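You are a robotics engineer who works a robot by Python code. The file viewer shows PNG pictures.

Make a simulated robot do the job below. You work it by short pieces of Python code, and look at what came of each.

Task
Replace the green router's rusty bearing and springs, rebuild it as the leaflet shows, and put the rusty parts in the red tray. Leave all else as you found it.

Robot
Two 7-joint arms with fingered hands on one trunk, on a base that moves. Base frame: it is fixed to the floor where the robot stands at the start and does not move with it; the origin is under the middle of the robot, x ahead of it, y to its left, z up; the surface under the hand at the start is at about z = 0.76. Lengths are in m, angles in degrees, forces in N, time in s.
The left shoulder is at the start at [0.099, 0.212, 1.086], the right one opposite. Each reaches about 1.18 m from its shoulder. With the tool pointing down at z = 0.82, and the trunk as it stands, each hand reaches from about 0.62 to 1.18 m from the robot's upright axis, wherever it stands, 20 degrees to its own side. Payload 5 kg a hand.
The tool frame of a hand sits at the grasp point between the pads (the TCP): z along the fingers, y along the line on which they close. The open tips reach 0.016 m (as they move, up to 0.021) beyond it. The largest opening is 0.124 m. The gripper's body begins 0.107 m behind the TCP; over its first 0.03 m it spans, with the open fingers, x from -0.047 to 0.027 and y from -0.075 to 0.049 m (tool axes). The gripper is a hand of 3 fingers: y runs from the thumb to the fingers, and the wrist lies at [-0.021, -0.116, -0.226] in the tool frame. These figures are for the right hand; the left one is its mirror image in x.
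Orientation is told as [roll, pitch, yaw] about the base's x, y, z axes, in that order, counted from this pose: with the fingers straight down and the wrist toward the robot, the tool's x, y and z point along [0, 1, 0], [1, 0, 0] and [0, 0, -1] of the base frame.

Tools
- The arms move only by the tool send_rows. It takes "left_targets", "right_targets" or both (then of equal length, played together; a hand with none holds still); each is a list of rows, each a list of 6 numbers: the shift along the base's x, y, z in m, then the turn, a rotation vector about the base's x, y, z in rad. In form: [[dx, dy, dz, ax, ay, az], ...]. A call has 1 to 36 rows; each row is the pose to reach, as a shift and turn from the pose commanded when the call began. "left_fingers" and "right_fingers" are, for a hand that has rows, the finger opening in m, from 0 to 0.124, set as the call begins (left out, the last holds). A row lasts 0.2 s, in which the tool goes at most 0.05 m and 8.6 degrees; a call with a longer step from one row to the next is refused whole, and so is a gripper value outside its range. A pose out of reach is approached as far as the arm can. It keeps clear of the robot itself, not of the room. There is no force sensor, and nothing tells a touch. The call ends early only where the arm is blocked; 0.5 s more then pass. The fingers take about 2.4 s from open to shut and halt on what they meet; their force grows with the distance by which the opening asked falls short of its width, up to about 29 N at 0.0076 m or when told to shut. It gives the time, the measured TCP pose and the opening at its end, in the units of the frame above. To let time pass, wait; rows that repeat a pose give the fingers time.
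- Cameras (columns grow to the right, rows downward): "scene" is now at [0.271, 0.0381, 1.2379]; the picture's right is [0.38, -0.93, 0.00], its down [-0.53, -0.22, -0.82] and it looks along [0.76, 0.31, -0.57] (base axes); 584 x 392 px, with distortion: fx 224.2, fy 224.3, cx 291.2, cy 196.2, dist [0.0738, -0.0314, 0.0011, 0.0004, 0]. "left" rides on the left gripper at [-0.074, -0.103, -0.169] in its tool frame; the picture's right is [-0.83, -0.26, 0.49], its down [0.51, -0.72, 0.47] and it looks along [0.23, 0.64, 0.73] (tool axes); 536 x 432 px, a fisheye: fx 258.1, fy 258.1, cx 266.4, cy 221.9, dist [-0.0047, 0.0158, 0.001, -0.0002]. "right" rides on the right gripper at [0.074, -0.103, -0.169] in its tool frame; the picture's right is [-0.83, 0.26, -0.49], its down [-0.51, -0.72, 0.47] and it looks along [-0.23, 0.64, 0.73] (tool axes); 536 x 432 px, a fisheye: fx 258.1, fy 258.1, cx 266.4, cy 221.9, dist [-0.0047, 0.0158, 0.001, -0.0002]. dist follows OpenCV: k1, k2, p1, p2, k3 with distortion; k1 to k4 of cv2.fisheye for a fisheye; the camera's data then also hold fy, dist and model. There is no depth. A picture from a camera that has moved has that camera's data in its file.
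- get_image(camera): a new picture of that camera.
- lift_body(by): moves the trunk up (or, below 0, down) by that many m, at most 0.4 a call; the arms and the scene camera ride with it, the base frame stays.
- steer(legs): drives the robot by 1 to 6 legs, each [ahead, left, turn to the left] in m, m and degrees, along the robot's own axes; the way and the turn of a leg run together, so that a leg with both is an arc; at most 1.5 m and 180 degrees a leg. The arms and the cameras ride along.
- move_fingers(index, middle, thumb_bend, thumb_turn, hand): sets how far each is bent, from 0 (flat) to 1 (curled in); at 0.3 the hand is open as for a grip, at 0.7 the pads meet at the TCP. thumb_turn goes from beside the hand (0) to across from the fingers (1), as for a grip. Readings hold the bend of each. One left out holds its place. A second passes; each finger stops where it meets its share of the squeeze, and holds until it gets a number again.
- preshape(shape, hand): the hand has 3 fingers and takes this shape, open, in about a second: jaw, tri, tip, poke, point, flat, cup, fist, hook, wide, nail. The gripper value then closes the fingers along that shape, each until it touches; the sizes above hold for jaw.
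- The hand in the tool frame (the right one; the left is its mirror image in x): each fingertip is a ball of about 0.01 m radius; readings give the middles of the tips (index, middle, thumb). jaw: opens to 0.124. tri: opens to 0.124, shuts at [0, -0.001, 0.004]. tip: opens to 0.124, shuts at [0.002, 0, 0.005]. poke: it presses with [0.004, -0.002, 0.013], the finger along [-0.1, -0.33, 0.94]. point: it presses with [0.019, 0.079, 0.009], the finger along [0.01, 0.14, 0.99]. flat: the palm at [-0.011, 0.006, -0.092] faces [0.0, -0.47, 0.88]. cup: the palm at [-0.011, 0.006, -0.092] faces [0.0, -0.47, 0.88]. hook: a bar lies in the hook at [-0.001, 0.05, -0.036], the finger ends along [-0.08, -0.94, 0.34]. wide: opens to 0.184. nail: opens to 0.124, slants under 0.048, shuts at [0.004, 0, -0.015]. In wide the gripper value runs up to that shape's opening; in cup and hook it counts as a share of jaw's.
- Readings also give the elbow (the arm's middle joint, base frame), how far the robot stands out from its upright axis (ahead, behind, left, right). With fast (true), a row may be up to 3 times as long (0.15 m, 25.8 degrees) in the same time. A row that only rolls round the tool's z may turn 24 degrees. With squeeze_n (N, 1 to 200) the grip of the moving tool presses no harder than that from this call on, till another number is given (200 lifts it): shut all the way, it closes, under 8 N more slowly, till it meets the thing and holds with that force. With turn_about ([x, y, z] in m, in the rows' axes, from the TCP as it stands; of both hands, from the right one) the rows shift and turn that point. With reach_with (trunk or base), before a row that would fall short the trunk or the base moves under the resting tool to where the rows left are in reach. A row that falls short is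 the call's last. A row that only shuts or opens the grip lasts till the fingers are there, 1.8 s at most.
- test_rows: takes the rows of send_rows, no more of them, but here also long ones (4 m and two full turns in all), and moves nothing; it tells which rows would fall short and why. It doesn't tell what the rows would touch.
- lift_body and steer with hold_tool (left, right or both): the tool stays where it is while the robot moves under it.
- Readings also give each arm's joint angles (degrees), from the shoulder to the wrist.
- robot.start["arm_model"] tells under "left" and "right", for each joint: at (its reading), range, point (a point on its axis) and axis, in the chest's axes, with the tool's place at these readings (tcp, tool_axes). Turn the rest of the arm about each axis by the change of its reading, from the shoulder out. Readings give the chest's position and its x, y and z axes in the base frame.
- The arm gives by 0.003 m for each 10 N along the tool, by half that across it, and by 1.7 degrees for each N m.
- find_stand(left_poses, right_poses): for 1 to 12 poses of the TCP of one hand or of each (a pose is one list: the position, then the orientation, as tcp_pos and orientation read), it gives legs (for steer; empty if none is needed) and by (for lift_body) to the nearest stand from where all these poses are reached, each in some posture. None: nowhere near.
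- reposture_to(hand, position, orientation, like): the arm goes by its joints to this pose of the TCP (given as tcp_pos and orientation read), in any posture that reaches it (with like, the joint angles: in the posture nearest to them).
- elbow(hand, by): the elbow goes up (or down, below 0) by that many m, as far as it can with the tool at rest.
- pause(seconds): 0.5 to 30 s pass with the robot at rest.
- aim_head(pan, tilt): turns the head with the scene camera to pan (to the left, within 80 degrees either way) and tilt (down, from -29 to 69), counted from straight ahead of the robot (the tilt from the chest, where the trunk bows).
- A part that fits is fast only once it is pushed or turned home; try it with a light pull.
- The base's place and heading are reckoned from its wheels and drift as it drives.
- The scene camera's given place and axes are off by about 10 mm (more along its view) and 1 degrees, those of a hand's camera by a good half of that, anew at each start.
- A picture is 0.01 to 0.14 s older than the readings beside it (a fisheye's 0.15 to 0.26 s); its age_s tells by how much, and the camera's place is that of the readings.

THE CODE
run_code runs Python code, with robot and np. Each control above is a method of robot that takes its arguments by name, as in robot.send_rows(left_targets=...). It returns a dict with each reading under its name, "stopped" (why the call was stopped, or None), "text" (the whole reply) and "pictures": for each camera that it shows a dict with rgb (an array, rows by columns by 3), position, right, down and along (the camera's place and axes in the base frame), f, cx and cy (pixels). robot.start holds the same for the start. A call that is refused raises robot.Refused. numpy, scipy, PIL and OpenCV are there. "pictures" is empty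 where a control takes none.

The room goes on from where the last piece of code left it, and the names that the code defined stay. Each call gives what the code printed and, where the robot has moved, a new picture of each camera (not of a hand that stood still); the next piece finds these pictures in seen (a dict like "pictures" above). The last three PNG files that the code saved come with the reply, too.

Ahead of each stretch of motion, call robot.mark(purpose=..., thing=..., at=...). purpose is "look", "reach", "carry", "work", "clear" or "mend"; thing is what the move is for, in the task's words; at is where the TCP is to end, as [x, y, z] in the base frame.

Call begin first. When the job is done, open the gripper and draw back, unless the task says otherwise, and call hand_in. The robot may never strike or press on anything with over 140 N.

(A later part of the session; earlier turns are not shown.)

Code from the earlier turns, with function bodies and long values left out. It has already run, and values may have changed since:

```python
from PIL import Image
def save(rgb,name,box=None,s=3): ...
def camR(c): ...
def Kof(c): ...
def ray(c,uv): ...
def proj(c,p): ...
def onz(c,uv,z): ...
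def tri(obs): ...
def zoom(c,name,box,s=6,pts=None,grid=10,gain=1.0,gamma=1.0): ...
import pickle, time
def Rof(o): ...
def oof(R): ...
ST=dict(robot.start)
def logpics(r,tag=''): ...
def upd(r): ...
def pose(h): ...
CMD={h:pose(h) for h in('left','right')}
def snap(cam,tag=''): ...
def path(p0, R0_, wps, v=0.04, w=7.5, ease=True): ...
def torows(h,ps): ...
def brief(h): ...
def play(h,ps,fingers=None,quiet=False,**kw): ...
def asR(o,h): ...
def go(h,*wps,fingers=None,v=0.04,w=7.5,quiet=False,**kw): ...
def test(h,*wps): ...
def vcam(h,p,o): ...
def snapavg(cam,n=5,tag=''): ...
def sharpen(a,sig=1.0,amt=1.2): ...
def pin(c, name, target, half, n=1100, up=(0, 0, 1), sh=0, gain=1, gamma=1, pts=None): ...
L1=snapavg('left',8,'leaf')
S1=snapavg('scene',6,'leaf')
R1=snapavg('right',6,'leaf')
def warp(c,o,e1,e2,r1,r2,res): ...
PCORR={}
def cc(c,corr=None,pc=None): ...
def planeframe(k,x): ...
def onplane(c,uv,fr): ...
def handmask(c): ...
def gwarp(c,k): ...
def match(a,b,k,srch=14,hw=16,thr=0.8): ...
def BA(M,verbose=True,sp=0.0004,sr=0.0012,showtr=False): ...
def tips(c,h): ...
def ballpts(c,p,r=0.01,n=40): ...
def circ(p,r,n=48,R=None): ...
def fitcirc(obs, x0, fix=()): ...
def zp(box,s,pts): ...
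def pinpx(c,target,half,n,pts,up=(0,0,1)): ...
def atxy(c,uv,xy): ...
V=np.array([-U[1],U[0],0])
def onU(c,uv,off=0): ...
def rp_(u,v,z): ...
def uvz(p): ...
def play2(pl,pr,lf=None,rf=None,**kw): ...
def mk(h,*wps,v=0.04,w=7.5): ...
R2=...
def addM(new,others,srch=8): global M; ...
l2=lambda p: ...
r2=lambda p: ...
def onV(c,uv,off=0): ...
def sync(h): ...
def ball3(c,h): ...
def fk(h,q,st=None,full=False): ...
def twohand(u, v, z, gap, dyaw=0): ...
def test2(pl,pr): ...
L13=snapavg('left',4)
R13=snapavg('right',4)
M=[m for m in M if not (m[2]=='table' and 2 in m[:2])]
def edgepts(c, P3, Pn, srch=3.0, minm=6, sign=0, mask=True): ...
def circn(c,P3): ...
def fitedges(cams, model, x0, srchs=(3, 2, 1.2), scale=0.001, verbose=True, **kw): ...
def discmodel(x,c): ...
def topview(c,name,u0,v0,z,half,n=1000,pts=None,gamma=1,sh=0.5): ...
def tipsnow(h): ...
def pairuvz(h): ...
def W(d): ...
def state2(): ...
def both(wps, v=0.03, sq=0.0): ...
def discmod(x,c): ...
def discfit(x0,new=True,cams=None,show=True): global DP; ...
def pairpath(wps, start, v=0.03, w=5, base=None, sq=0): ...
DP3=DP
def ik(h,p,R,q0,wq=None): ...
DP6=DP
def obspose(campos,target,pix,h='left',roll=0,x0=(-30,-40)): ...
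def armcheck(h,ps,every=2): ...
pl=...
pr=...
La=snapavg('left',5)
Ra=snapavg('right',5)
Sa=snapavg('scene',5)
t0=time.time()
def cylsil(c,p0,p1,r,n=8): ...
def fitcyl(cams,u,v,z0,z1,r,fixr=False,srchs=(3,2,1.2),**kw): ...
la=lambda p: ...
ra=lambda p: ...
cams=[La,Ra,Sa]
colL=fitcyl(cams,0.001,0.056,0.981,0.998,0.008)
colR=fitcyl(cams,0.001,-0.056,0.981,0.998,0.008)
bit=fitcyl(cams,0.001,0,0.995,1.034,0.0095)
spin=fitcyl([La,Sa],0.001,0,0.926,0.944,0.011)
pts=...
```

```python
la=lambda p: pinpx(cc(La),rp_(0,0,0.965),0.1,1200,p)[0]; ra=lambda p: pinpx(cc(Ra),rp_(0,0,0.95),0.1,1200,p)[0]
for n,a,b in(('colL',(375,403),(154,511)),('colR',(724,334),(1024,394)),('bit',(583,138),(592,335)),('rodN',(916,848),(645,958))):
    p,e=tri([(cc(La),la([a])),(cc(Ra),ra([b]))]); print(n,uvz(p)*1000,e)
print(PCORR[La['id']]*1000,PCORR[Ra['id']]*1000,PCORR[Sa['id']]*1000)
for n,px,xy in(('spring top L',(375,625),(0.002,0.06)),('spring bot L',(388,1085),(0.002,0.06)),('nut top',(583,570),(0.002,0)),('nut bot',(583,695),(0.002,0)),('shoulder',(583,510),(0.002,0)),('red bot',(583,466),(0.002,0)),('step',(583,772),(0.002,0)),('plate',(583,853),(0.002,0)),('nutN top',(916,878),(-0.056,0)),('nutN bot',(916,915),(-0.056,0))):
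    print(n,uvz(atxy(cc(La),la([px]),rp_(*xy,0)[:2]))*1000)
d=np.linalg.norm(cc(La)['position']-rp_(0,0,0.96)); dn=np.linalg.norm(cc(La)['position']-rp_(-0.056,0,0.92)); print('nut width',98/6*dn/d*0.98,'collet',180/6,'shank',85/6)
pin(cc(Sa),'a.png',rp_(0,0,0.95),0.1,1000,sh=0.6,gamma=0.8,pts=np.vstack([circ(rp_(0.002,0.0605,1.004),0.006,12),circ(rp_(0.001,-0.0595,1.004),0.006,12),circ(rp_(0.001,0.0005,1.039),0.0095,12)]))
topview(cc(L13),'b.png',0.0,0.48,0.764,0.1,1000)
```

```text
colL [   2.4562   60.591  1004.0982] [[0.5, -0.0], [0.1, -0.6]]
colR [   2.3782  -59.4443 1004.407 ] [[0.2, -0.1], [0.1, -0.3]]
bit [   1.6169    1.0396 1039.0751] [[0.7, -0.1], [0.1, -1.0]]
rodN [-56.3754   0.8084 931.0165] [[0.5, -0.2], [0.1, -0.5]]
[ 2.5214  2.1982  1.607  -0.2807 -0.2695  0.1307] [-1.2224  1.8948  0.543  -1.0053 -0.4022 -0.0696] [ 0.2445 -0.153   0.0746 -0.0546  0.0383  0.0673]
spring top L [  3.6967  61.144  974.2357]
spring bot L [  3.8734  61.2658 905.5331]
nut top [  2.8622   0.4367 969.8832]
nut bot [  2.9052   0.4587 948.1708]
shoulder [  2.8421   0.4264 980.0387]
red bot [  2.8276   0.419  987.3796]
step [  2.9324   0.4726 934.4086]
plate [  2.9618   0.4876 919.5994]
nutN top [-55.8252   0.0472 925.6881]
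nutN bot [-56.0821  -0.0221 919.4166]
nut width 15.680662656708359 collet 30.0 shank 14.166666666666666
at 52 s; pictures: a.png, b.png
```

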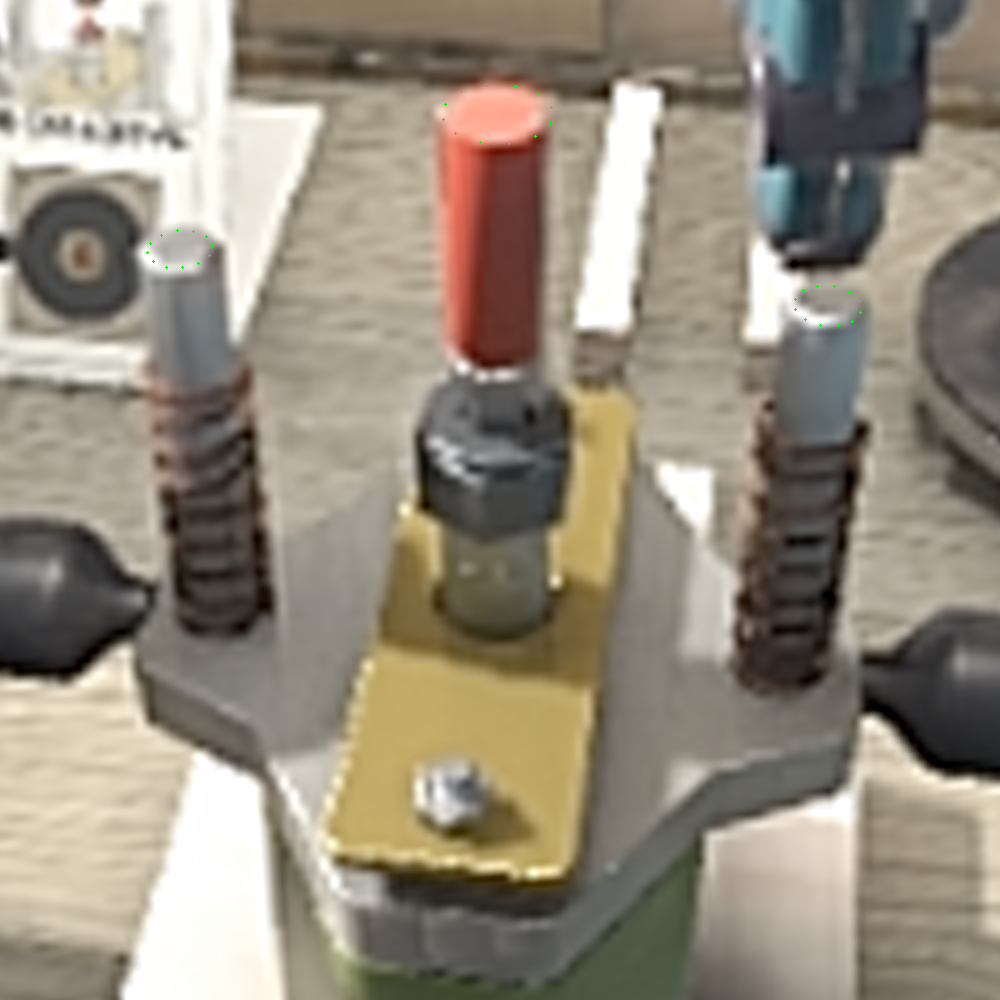

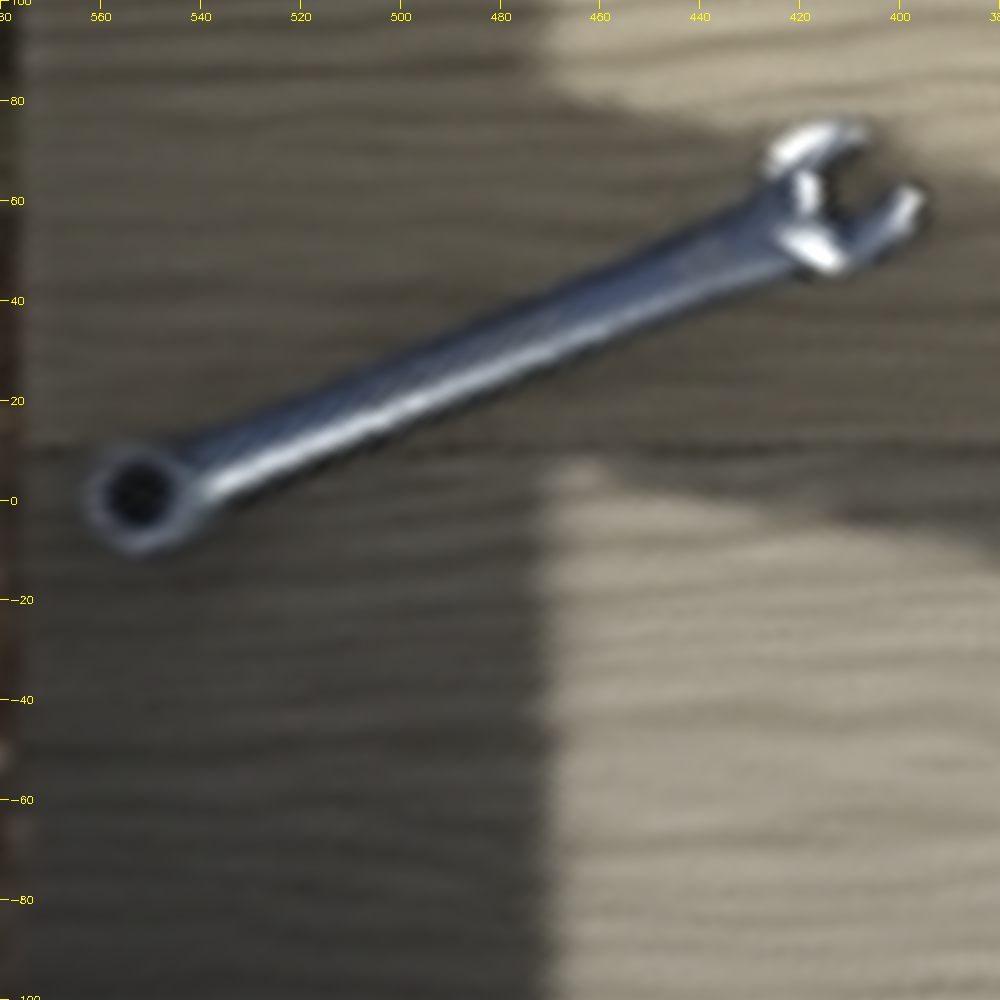

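```python
topview(cc(DP3[1]),'b.png',0.26,-0.43,0.787,0.1,800)
sync('right')
COLR=np.array([0.002,-0.0595]); COLL=np.array([0.002,0.0605])
tp=rp_(COLR[0],COLR[1]+0.003,0.962)
robot.mark(purpose='reach',thing='rusty spring',at=tp.tolist())
go('right',(tp+[0,0,0.06],[0,0,10.6]),(tp,[0,0,10.6]),v=0.03)
def grip(h,w=0.0,n=1,**kw):
    r=play(h,[CMD[h]]*n,fingers=w,**kw); print(ST[h+'_fingertips'], 'give',((pose(h)[0]-CMD[h][0])*1000).round(1)); return r
grip('right',0,squeeze_n=10)
def view(name='a.png',tg=None,half=0.07,n=800,cams=('left','right'),pts=None,navg=3,gamma=0.85):
    global VW
    VW={k:snapavg(k,navg) for k in cams}; tg=pose('right')[0] if tg is None else tg
    Image.fromarray(np.hstack([pin(cc(c),None,tg,half,n,sh=0.6,gamma=gamma,pts=pts) for c in VW.values()])).save(name); return VW
view();
```

```text
right [0.5663, 0.0868, 0.9618] [-0.3, 0.0, 10.7] w 0.0442 q [142.4, 26.2, -90.0, 130.3, 68.7, -88.9, 94.4] elb [0.5284, -0.3909, 1.2043] t 53.7  
right [0.5665, 0.0867, 0.9617] [-0.5, -0.1, 10.6] w 0.0128 q [142.5, 26.2, -90.0, 130.3, 68.7, -88.9, 94.4] elb [0.5284, -0.3909, 1.2043] t 55.4  
[[0.0085, 0.0148, 0.0051], [-0.0163, 0.016, 0.0044], [0.0006, -0.0178, 0.0042]] give [-2.9  1.4 -0.3]
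at 55 s; pictures: scene, right, b.png, a.png
```

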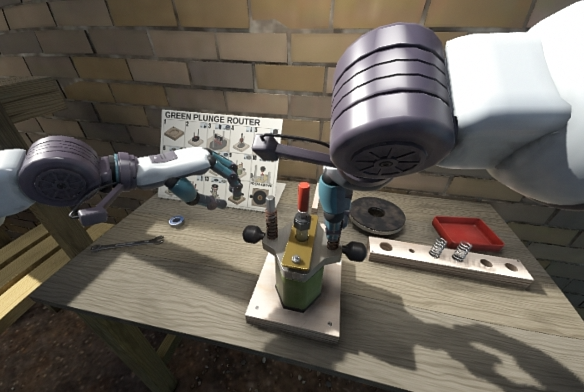

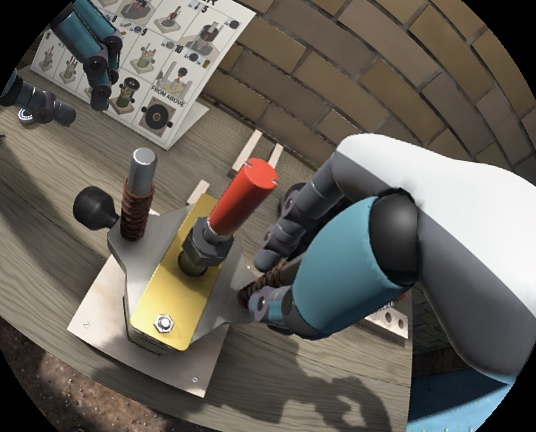

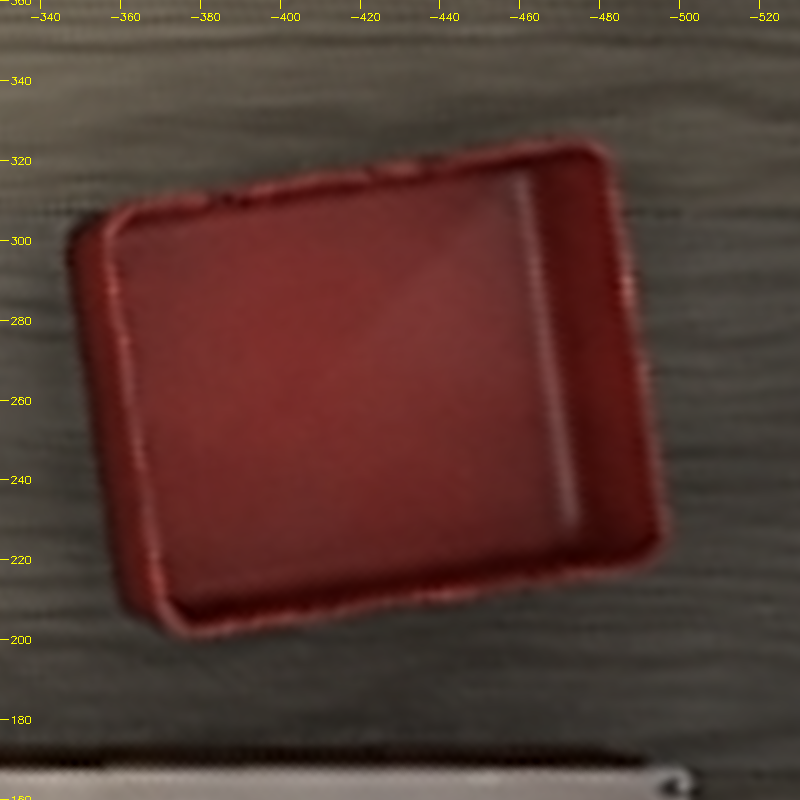

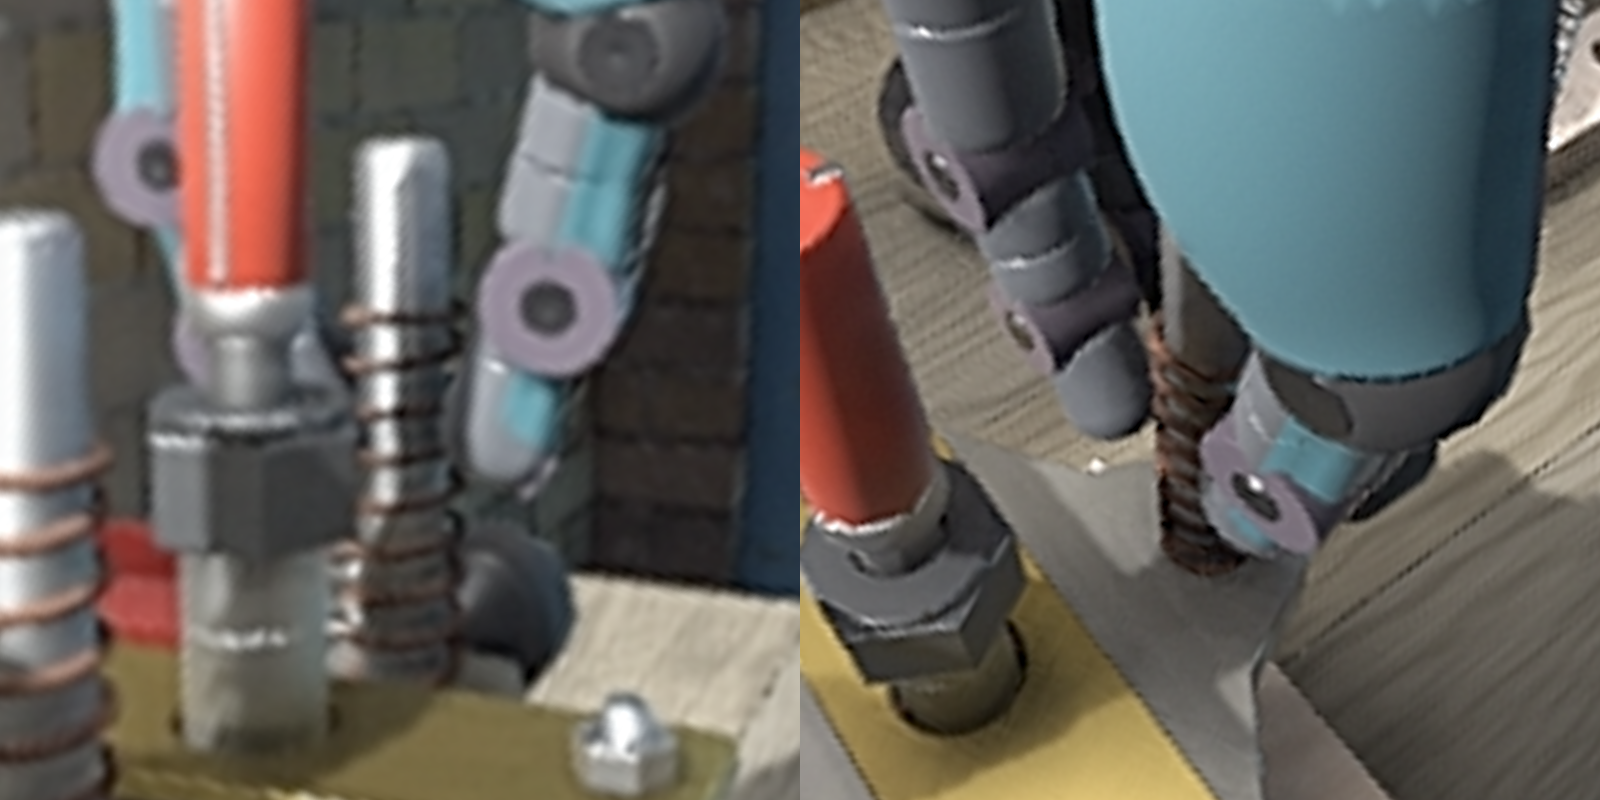

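```python
p=CMD['right'][0]
robot.mark(purpose='carry',thing='rusty spring',at=(p+[0,0,0.11]).tolist())
go('right',(p+[-0.001,0.0005,0.11],None),v=0.018); print(ST['right_fingertips'],((pose('right')[0]-CMD['right'][0])*1000).round(1))
view(tg=pose('right')[0]-[0,0,0.03]);
RT=Rof([55,0,17]); print(RT)
TRAY=np.array([0.263,-0.427])
def laypose(u,v,z,roll=55): return rp_(u,v,z),Rof([roll,0,17.6])
test('right',(rp_(0.1,-0.2,1.05),[15,0,12]),laypose(0.28,-0.44,0.90),laypose(0.28,-0.44,0.806))
```

```text
right [0.5694, 0.0852, 1.0718] [-0.5, -0.1, 10.6] w 0.0112 q [149.2, 26.6, -82.4, 124.9, 80.0, -92.1, 88.0] elb [0.5079, -0.3935, 1.2621] t 57.4  
[[0.0085, 0.0148, 0.0051], [-0.0163, 0.016, 0.0044], [0.0011, -0.0183, 0.0041]] [ 1.  -0.6 -0.2]
[[-0.1677  0.9563 -0.2395]
 [ 0.5485  0.2924  0.7834]
 [ 0.8192  0.     -0.5736]]
every row is in reach
right fingertips at the last pose, as now bent (base frame): [[0.924, -0.227, 0.81], [0.93, -0.24, 0.789], [0.895, -0.242, 0.804]]
at 57 s; pictures: scene, right, a.png
```

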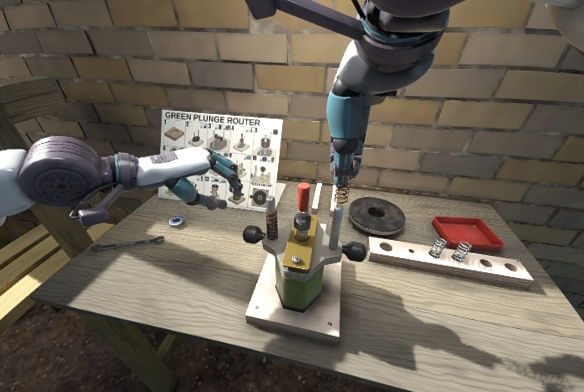

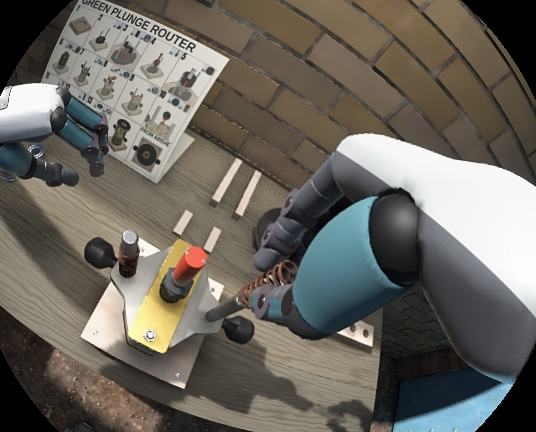

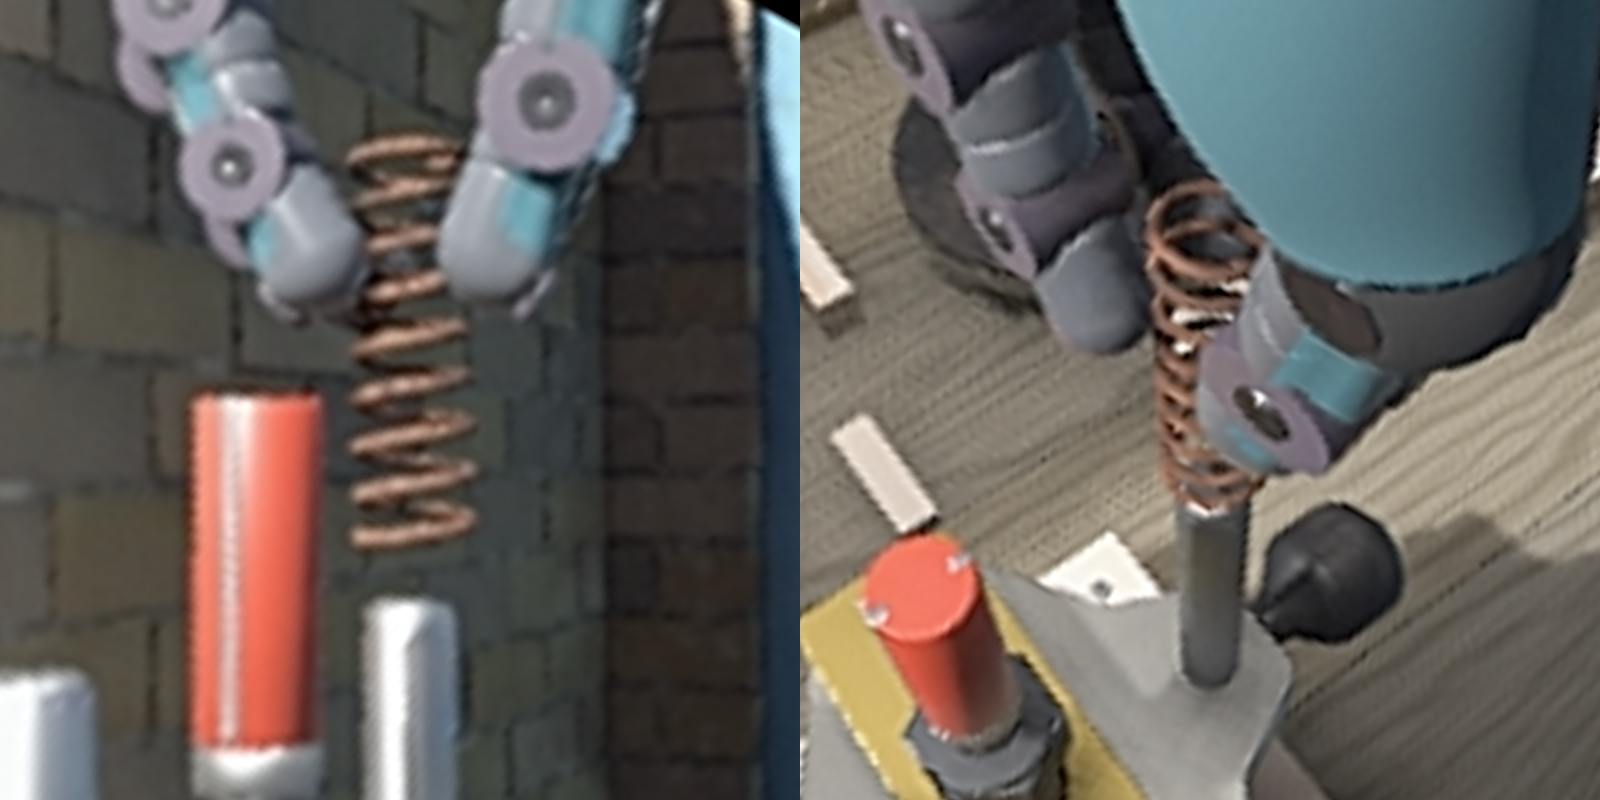

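```python
def lay(u,v,z):
    robot.mark(purpose='carry',thing='rusty spring',at=laypose(u,v,z)[0].tolist())
    go('right',(rp_(0.08,-0.17,1.07),[12,0,12]),laypose(u-0.01,v+0.01,0.91),laypose(u,v,z+0.03),laypose(u,v,z),v=0.04)
    robot.mark(purpose='clear',thing='rusty spring',at=laypose(u,v,0.9)[0].tolist())
    grip('right',0.035)
lay(0.278,-0.437,0.812)
view(cams=('right','scene'),tg=rp_(0.263,-0.427,0.78),half=0.09);
```

```text
right [0.9099, -0.2365, 0.8102] [54.8, 0.0, 17.5] w 0.011 q [100.3, 46.5, -63.8, 64.7, 128.2, -54.7, -3.7] elb [0.4212, -0.5373, 0.946] t 61.0  
right [0.9099, -0.2366, 0.8103] [54.7, -0.1, 17.5] w 0.0334 q [100.3, 46.5, -63.9, 64.8, 128.1, -54.6, -3.7] elb [0.4233, -0.5354, 0.9467] t 62.4  
[[0.0083, 0.0269, 0.0043], [-0.015, 0.0274, 0.0039], [-0.0013, -0.0285, 0.0044]] give [-0.7  1.3 -1.7]
at 63 s; pictures: scene, right, a.png
```

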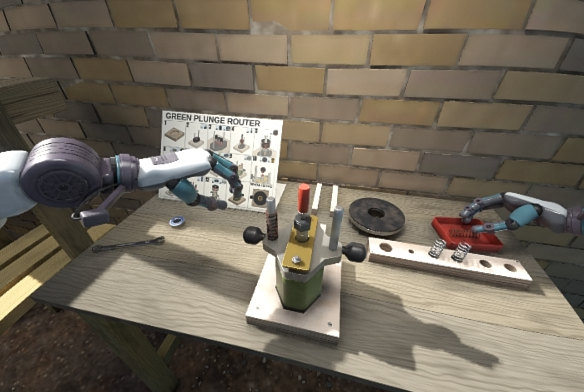

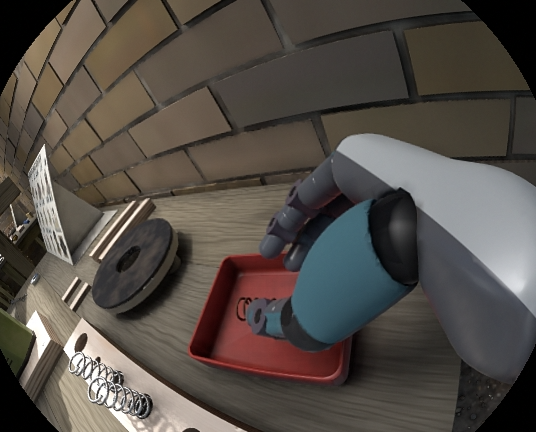

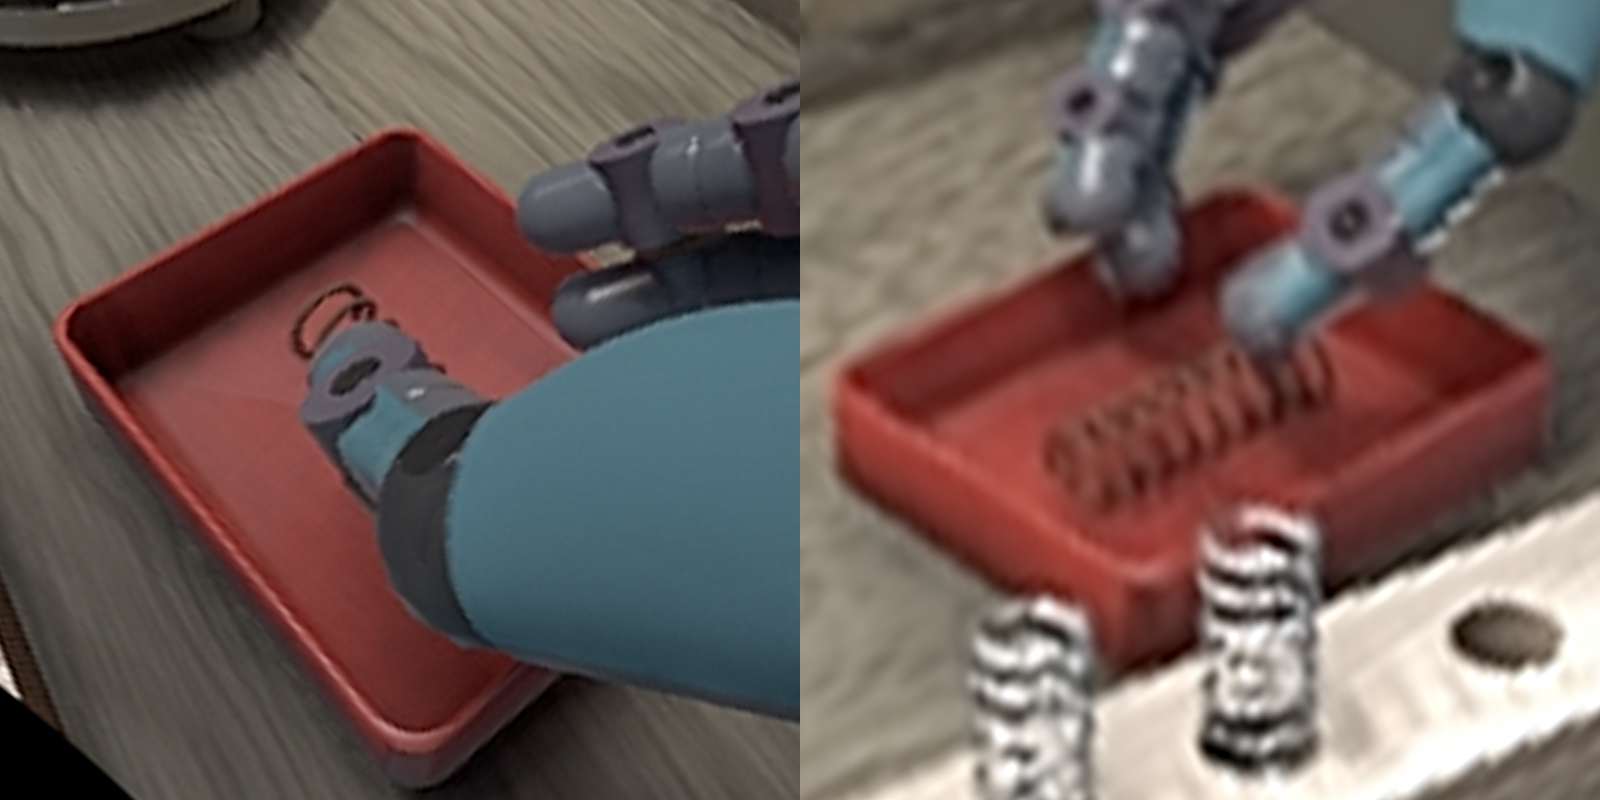

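```python
tp=rp_(COLL[0],COLL[1]+0.003,0.962); O0=[0,0,10.6]
robot.mark(purpose='reach',thing='rusty spring',at=tp.tolist())
wp=[laypose(0.27,-0.43,0.90,50),(rp_(0.08,-0.16,1.08),[10,0,12]),(rp_(0.01,0.02,1.085),O0),(tp+[0,0,0.09],O0),(tp+[0,0,0.04],O0),(tp,O0)]
if 'every row' in test('right',*wp)['text']:
    go('right',*wp,fingers=0.045)
    print(((pose('right')[0]-tp)*1000).round(1))
    grip('right',0,squeeze_n=10); view();
```

```text
every row is in reach
right fingertips at the last pose, as now bent (base frame): [[0.573, 0.217, 0.956], [0.577, 0.193, 0.957], [0.52, 0.199, 0.957]]
right [0.5477, 0.204, 0.9612] [-0.2, -0.3, 10.6] w 0.0434 q [145.2, 10.4, -91.8, 121.4, 70.2, -89.1, 101.8] elb [0.5496, -0.268, 1.2382] t 67.7  
[ 0.4  0.7 -0.8]
right [0.5478, 0.2043, 0.9612] [-0.2, -0.3, 10.6] w 0.0118 q [145.2, 10.4, -91.8, 121.4, 70.2, -89.1, 101.8] elb [0.5496, -0.268, 1.2382] t 69.4  
[[0.0076, 0.0143, 0.0053], [-0.0169, 0.013, 0.0053], [0.0001, -0.0218, 0.0038]] give [ 0.5  1.  -0.8]
at 69 s; pictures: scene, right, a.png
```

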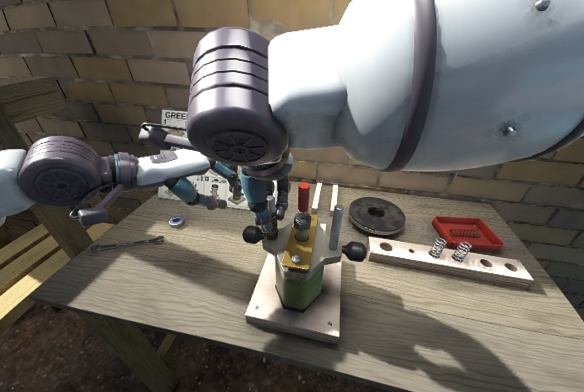

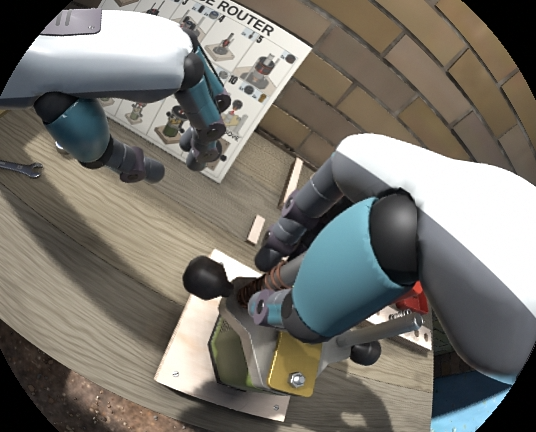

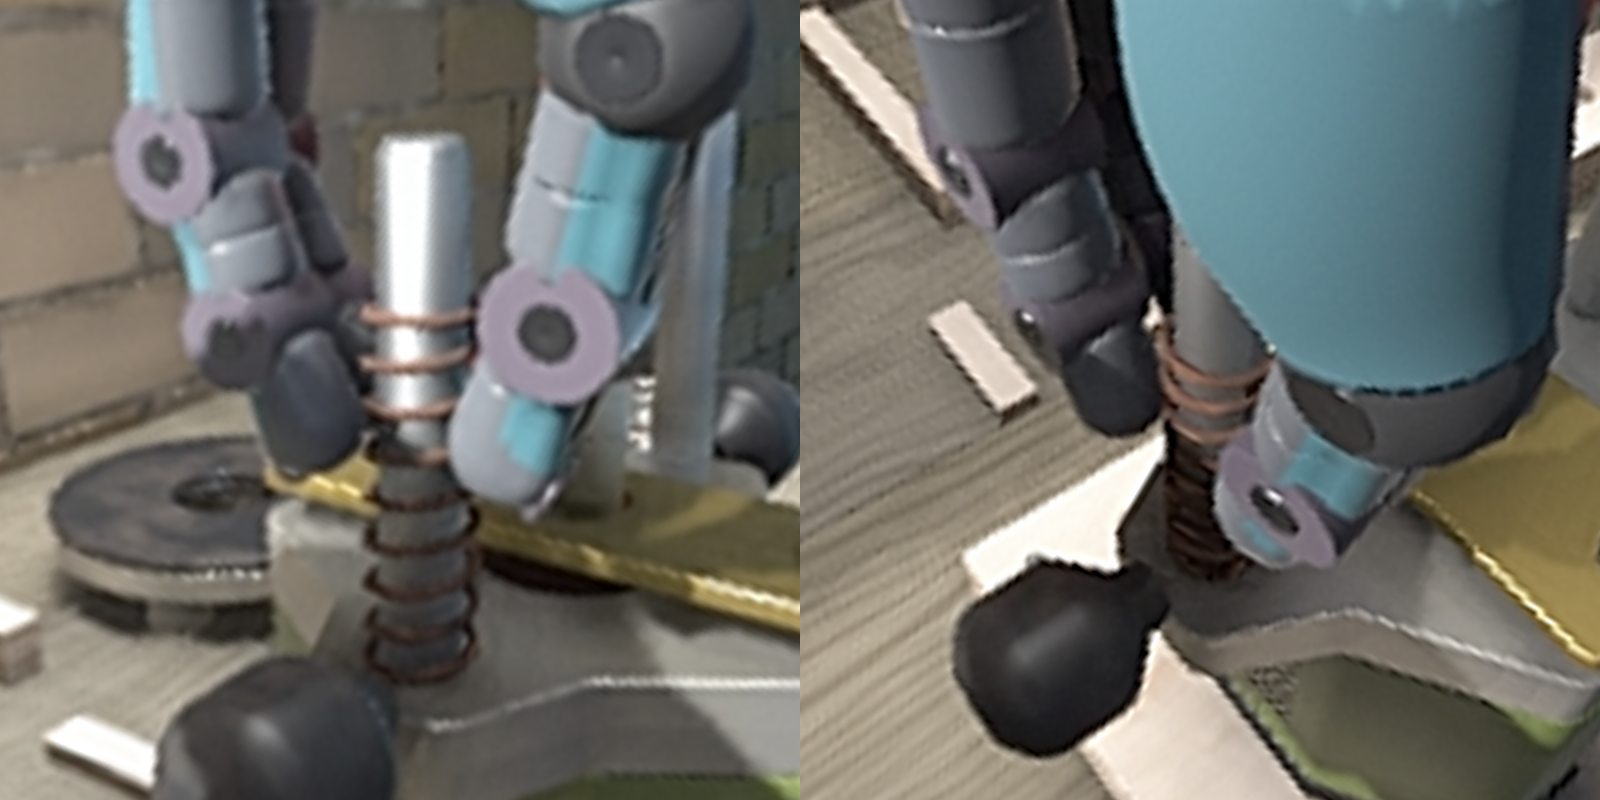

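```python
p=CMD['right'][0]
robot.mark(purpose='carry',thing='rusty spring',at=laypose(0.247,-0.44,0.813)[0].tolist())
ps=mk('right',(p+[0,0,0.108],None),v=0.02)
ps2=path(*ps[-1],[(rp_(0.05,0.04,1.10),Rof(O0)),(rp_(0.11,-0.15,1.08),Rof([12,0,12])),laypose(0.24,-0.43,0.91),laypose(0.247,-0.44,0.843),laypose(0.247,-0.44,0.814)],v=0.04)
play('right',ps+ps2); print(ST['right_fingertips'])
view(cams=('right','scene'),tg=rp_(0.263,-0.427,0.78),half=0.09);
```

```text
right [0.8797, -0.2447, 0.8126] [55.2, -0.1, 17.5] w 0.0119 q [99.2, 50.8, -64.9, 71.0, 129.8, -52.4, -2.7] elb [0.4002, -0.5608, 0.949] t 75.1  
[[0.0087, 0.0127, 0.0056], [-0.0165, 0.0127, 0.0042], [0.0002, -0.0194, 0.0029]]
at 75 s; pictures: scene, right, a.png
```

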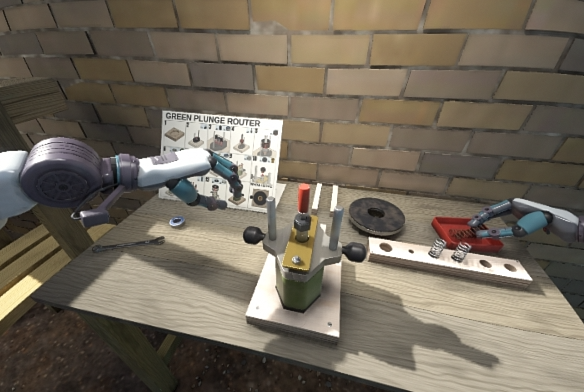

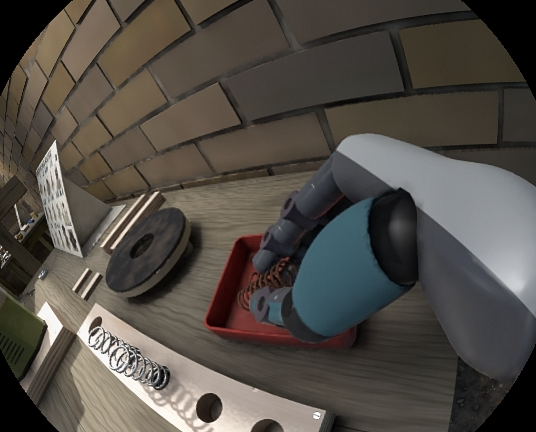

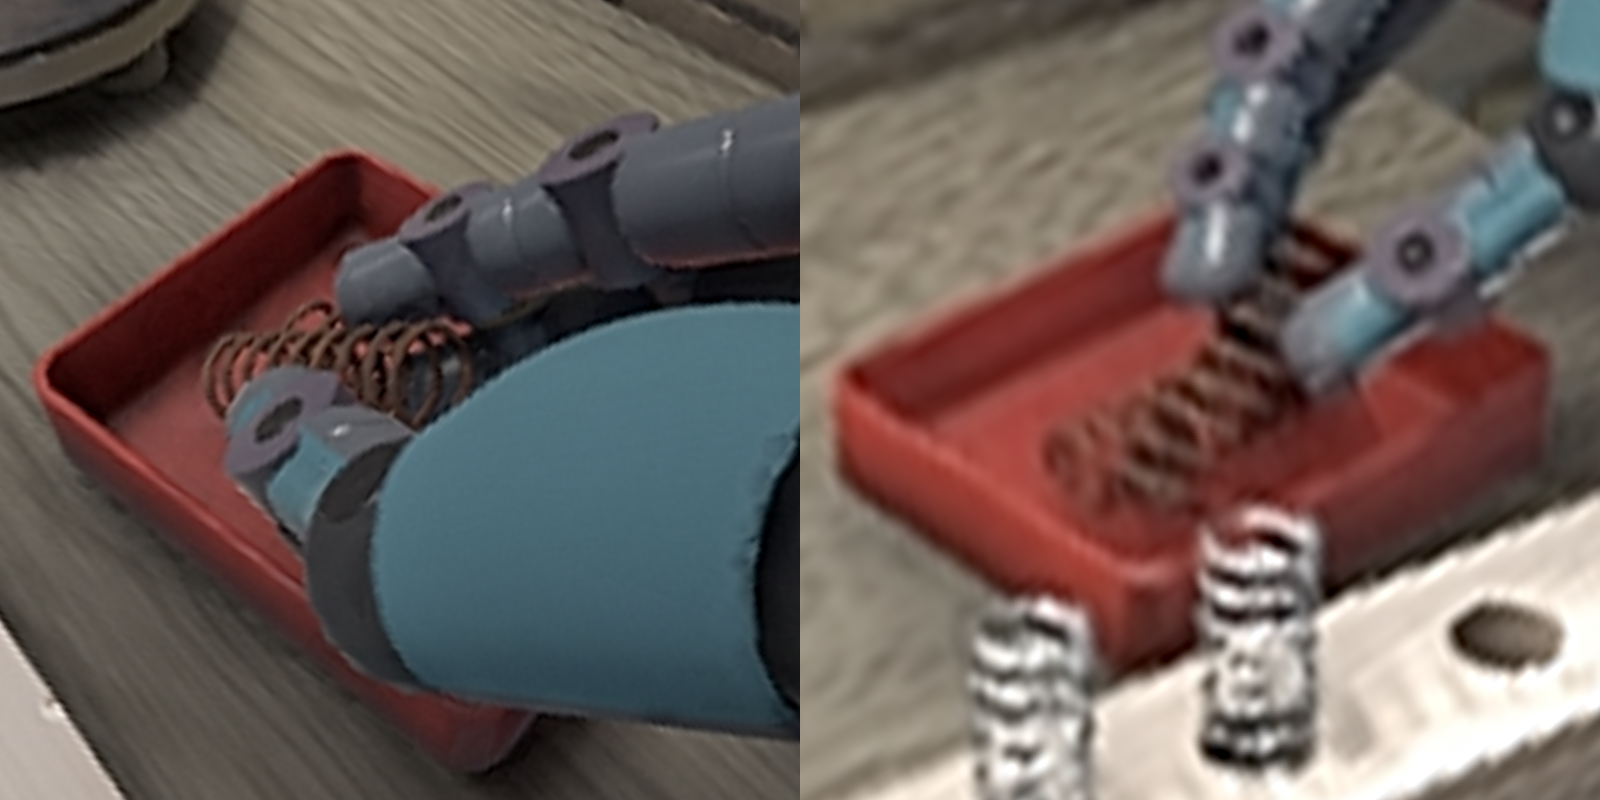

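```python
robot.mark(purpose='clear',thing='rusty spring',at=laypose(0.247,-0.44,0.9)[0].tolist())
grip('right',0.033)
SP=np.array([0.0015,0.0007])
tp=rp_(SP[0]+0.001,SP[1]+0.0035,1.024)
robot.mark(purpose='reach',thing='bit',at=tp.tolist())
go('right',laypose(0.245,-0.43,0.90,50),(rp_(0.07,-0.14,1.075),[10,0,12]),(tp+[0,0,0.055]-0.02*V,O0),(tp+[0,0,0.04],O0),(tp,O0),fingers=0.042)
print(((pose('right')[0]-tp)*1000).round(1))
grip('right',0,squeeze_n=12); view();
pin(cc(snapavg('scene',3)),'b.png',rp_(0.263,-0.427,0.78),0.09,600,sh=0.6,gamma=0.8);
```

```text
right [0.8798, -0.2449, 0.8125] [54.7, -0.1, 17.6] w 0.0331 q [99.3, 50.9, -65.0, 71.2, 129.5, -52.3, -2.6] elb [0.3992, -0.5626, 0.9519] t 76.5  
[[0.0087, 0.0259, 0.0056], [-0.0145, 0.0257, 0.0038], [-0.0008, -0.0273, 0.0041]] give [-0.9  1.7 -1.5]
right [0.5571, 0.1471, 1.0247] [-0.3, -0.1, 10.4] w 0.0407 q [147.6, 18.5, -86.7, 123.7, 75.7, -90.8, 95.5] elb [0.528, -0.3284, 1.2603] t 80.8  
[-1.6  2.   0.7]
right [0.5575, 0.1467, 1.0246] [-0.3, 0.0, 10.4] w 0.013 q [147.6, 18.5, -86.7, 123.7, 75.7, -90.8, 95.5] elb [0.528, -0.3284, 1.2603] t 82.7  
[[0.0094, 0.0116, 0.0052], [-0.0141, 0.0164, 0.0054], [0.0005, -0.0187, 0.0027]] give [-1.2  1.6  0.6]
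at 83 s; pictures: scene, right, a.png, b.png
```

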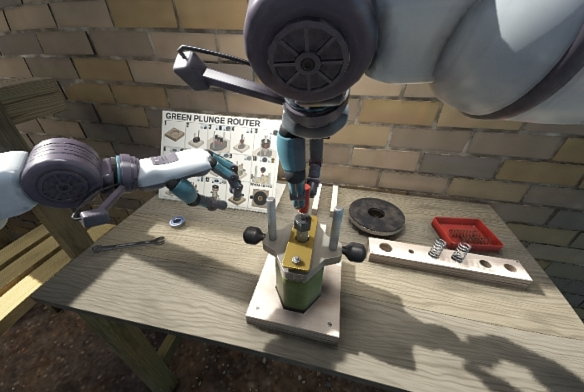

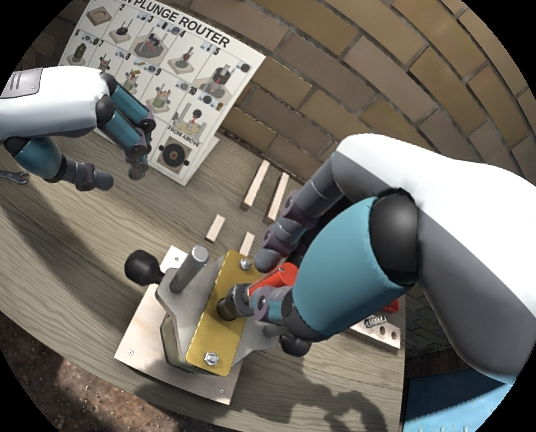

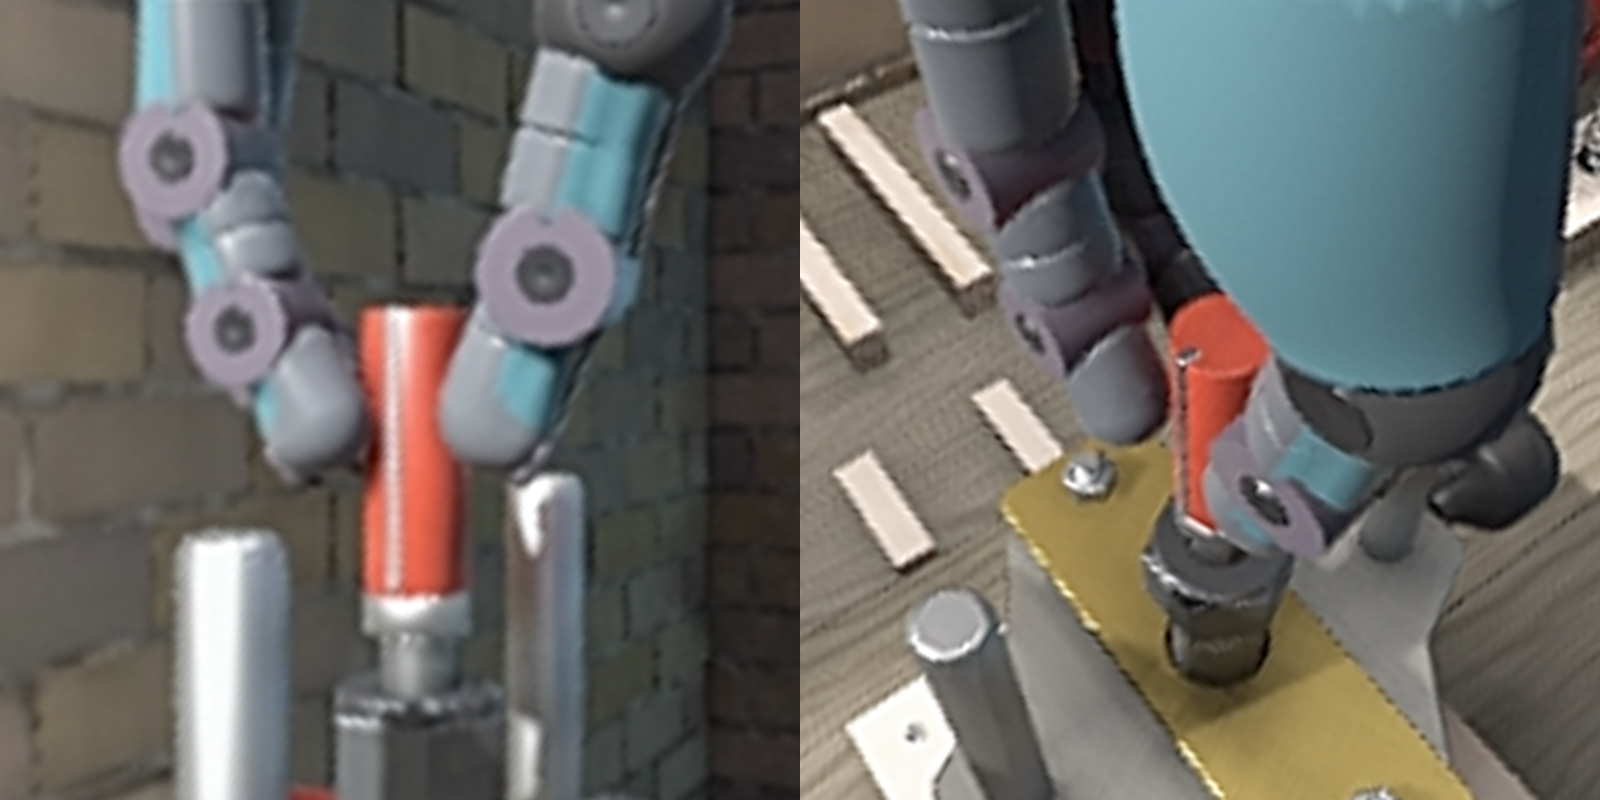

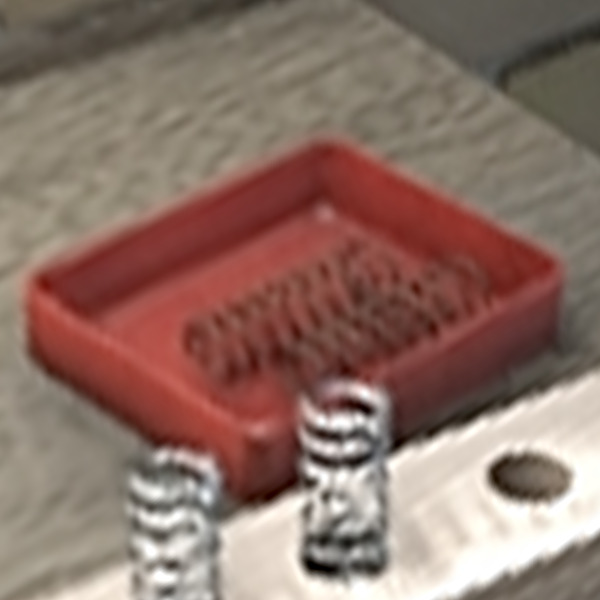

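```python
VW0=VW; pbit0=pose('right'); cbit0=CMD['right']
p=CMD['right'][0]
robot.mark(purpose='carry',thing='bit',at=(p+[0,0,0.01]).tolist())
go('right',(p+[-0.001,0.001,0.010],None),v=0.004); print(ST['right_fingertips'],((pose('right')[0]-CMD['right'][0])*1000).round(1))
view(tg=rp_(0,0,0.995));
```

```text
right [0.558, 0.1471, 1.0318] [-0.2, 0.0, 10.4] w 0.0068 q [147.9, 18.5, -86.1, 123.2, 76.3, -91.0, 94.9] elb [0.5276, -0.3292, 1.2671] t 84.0  
[[0.0096, 0.0046, 0.0026], [-0.0158, 0.0164, 0.0062], [0.0004, -0.0138, 0.0034]] [ 0.3  1.  -2.2]
at 84 s; pictures: scene, right, a.png
```

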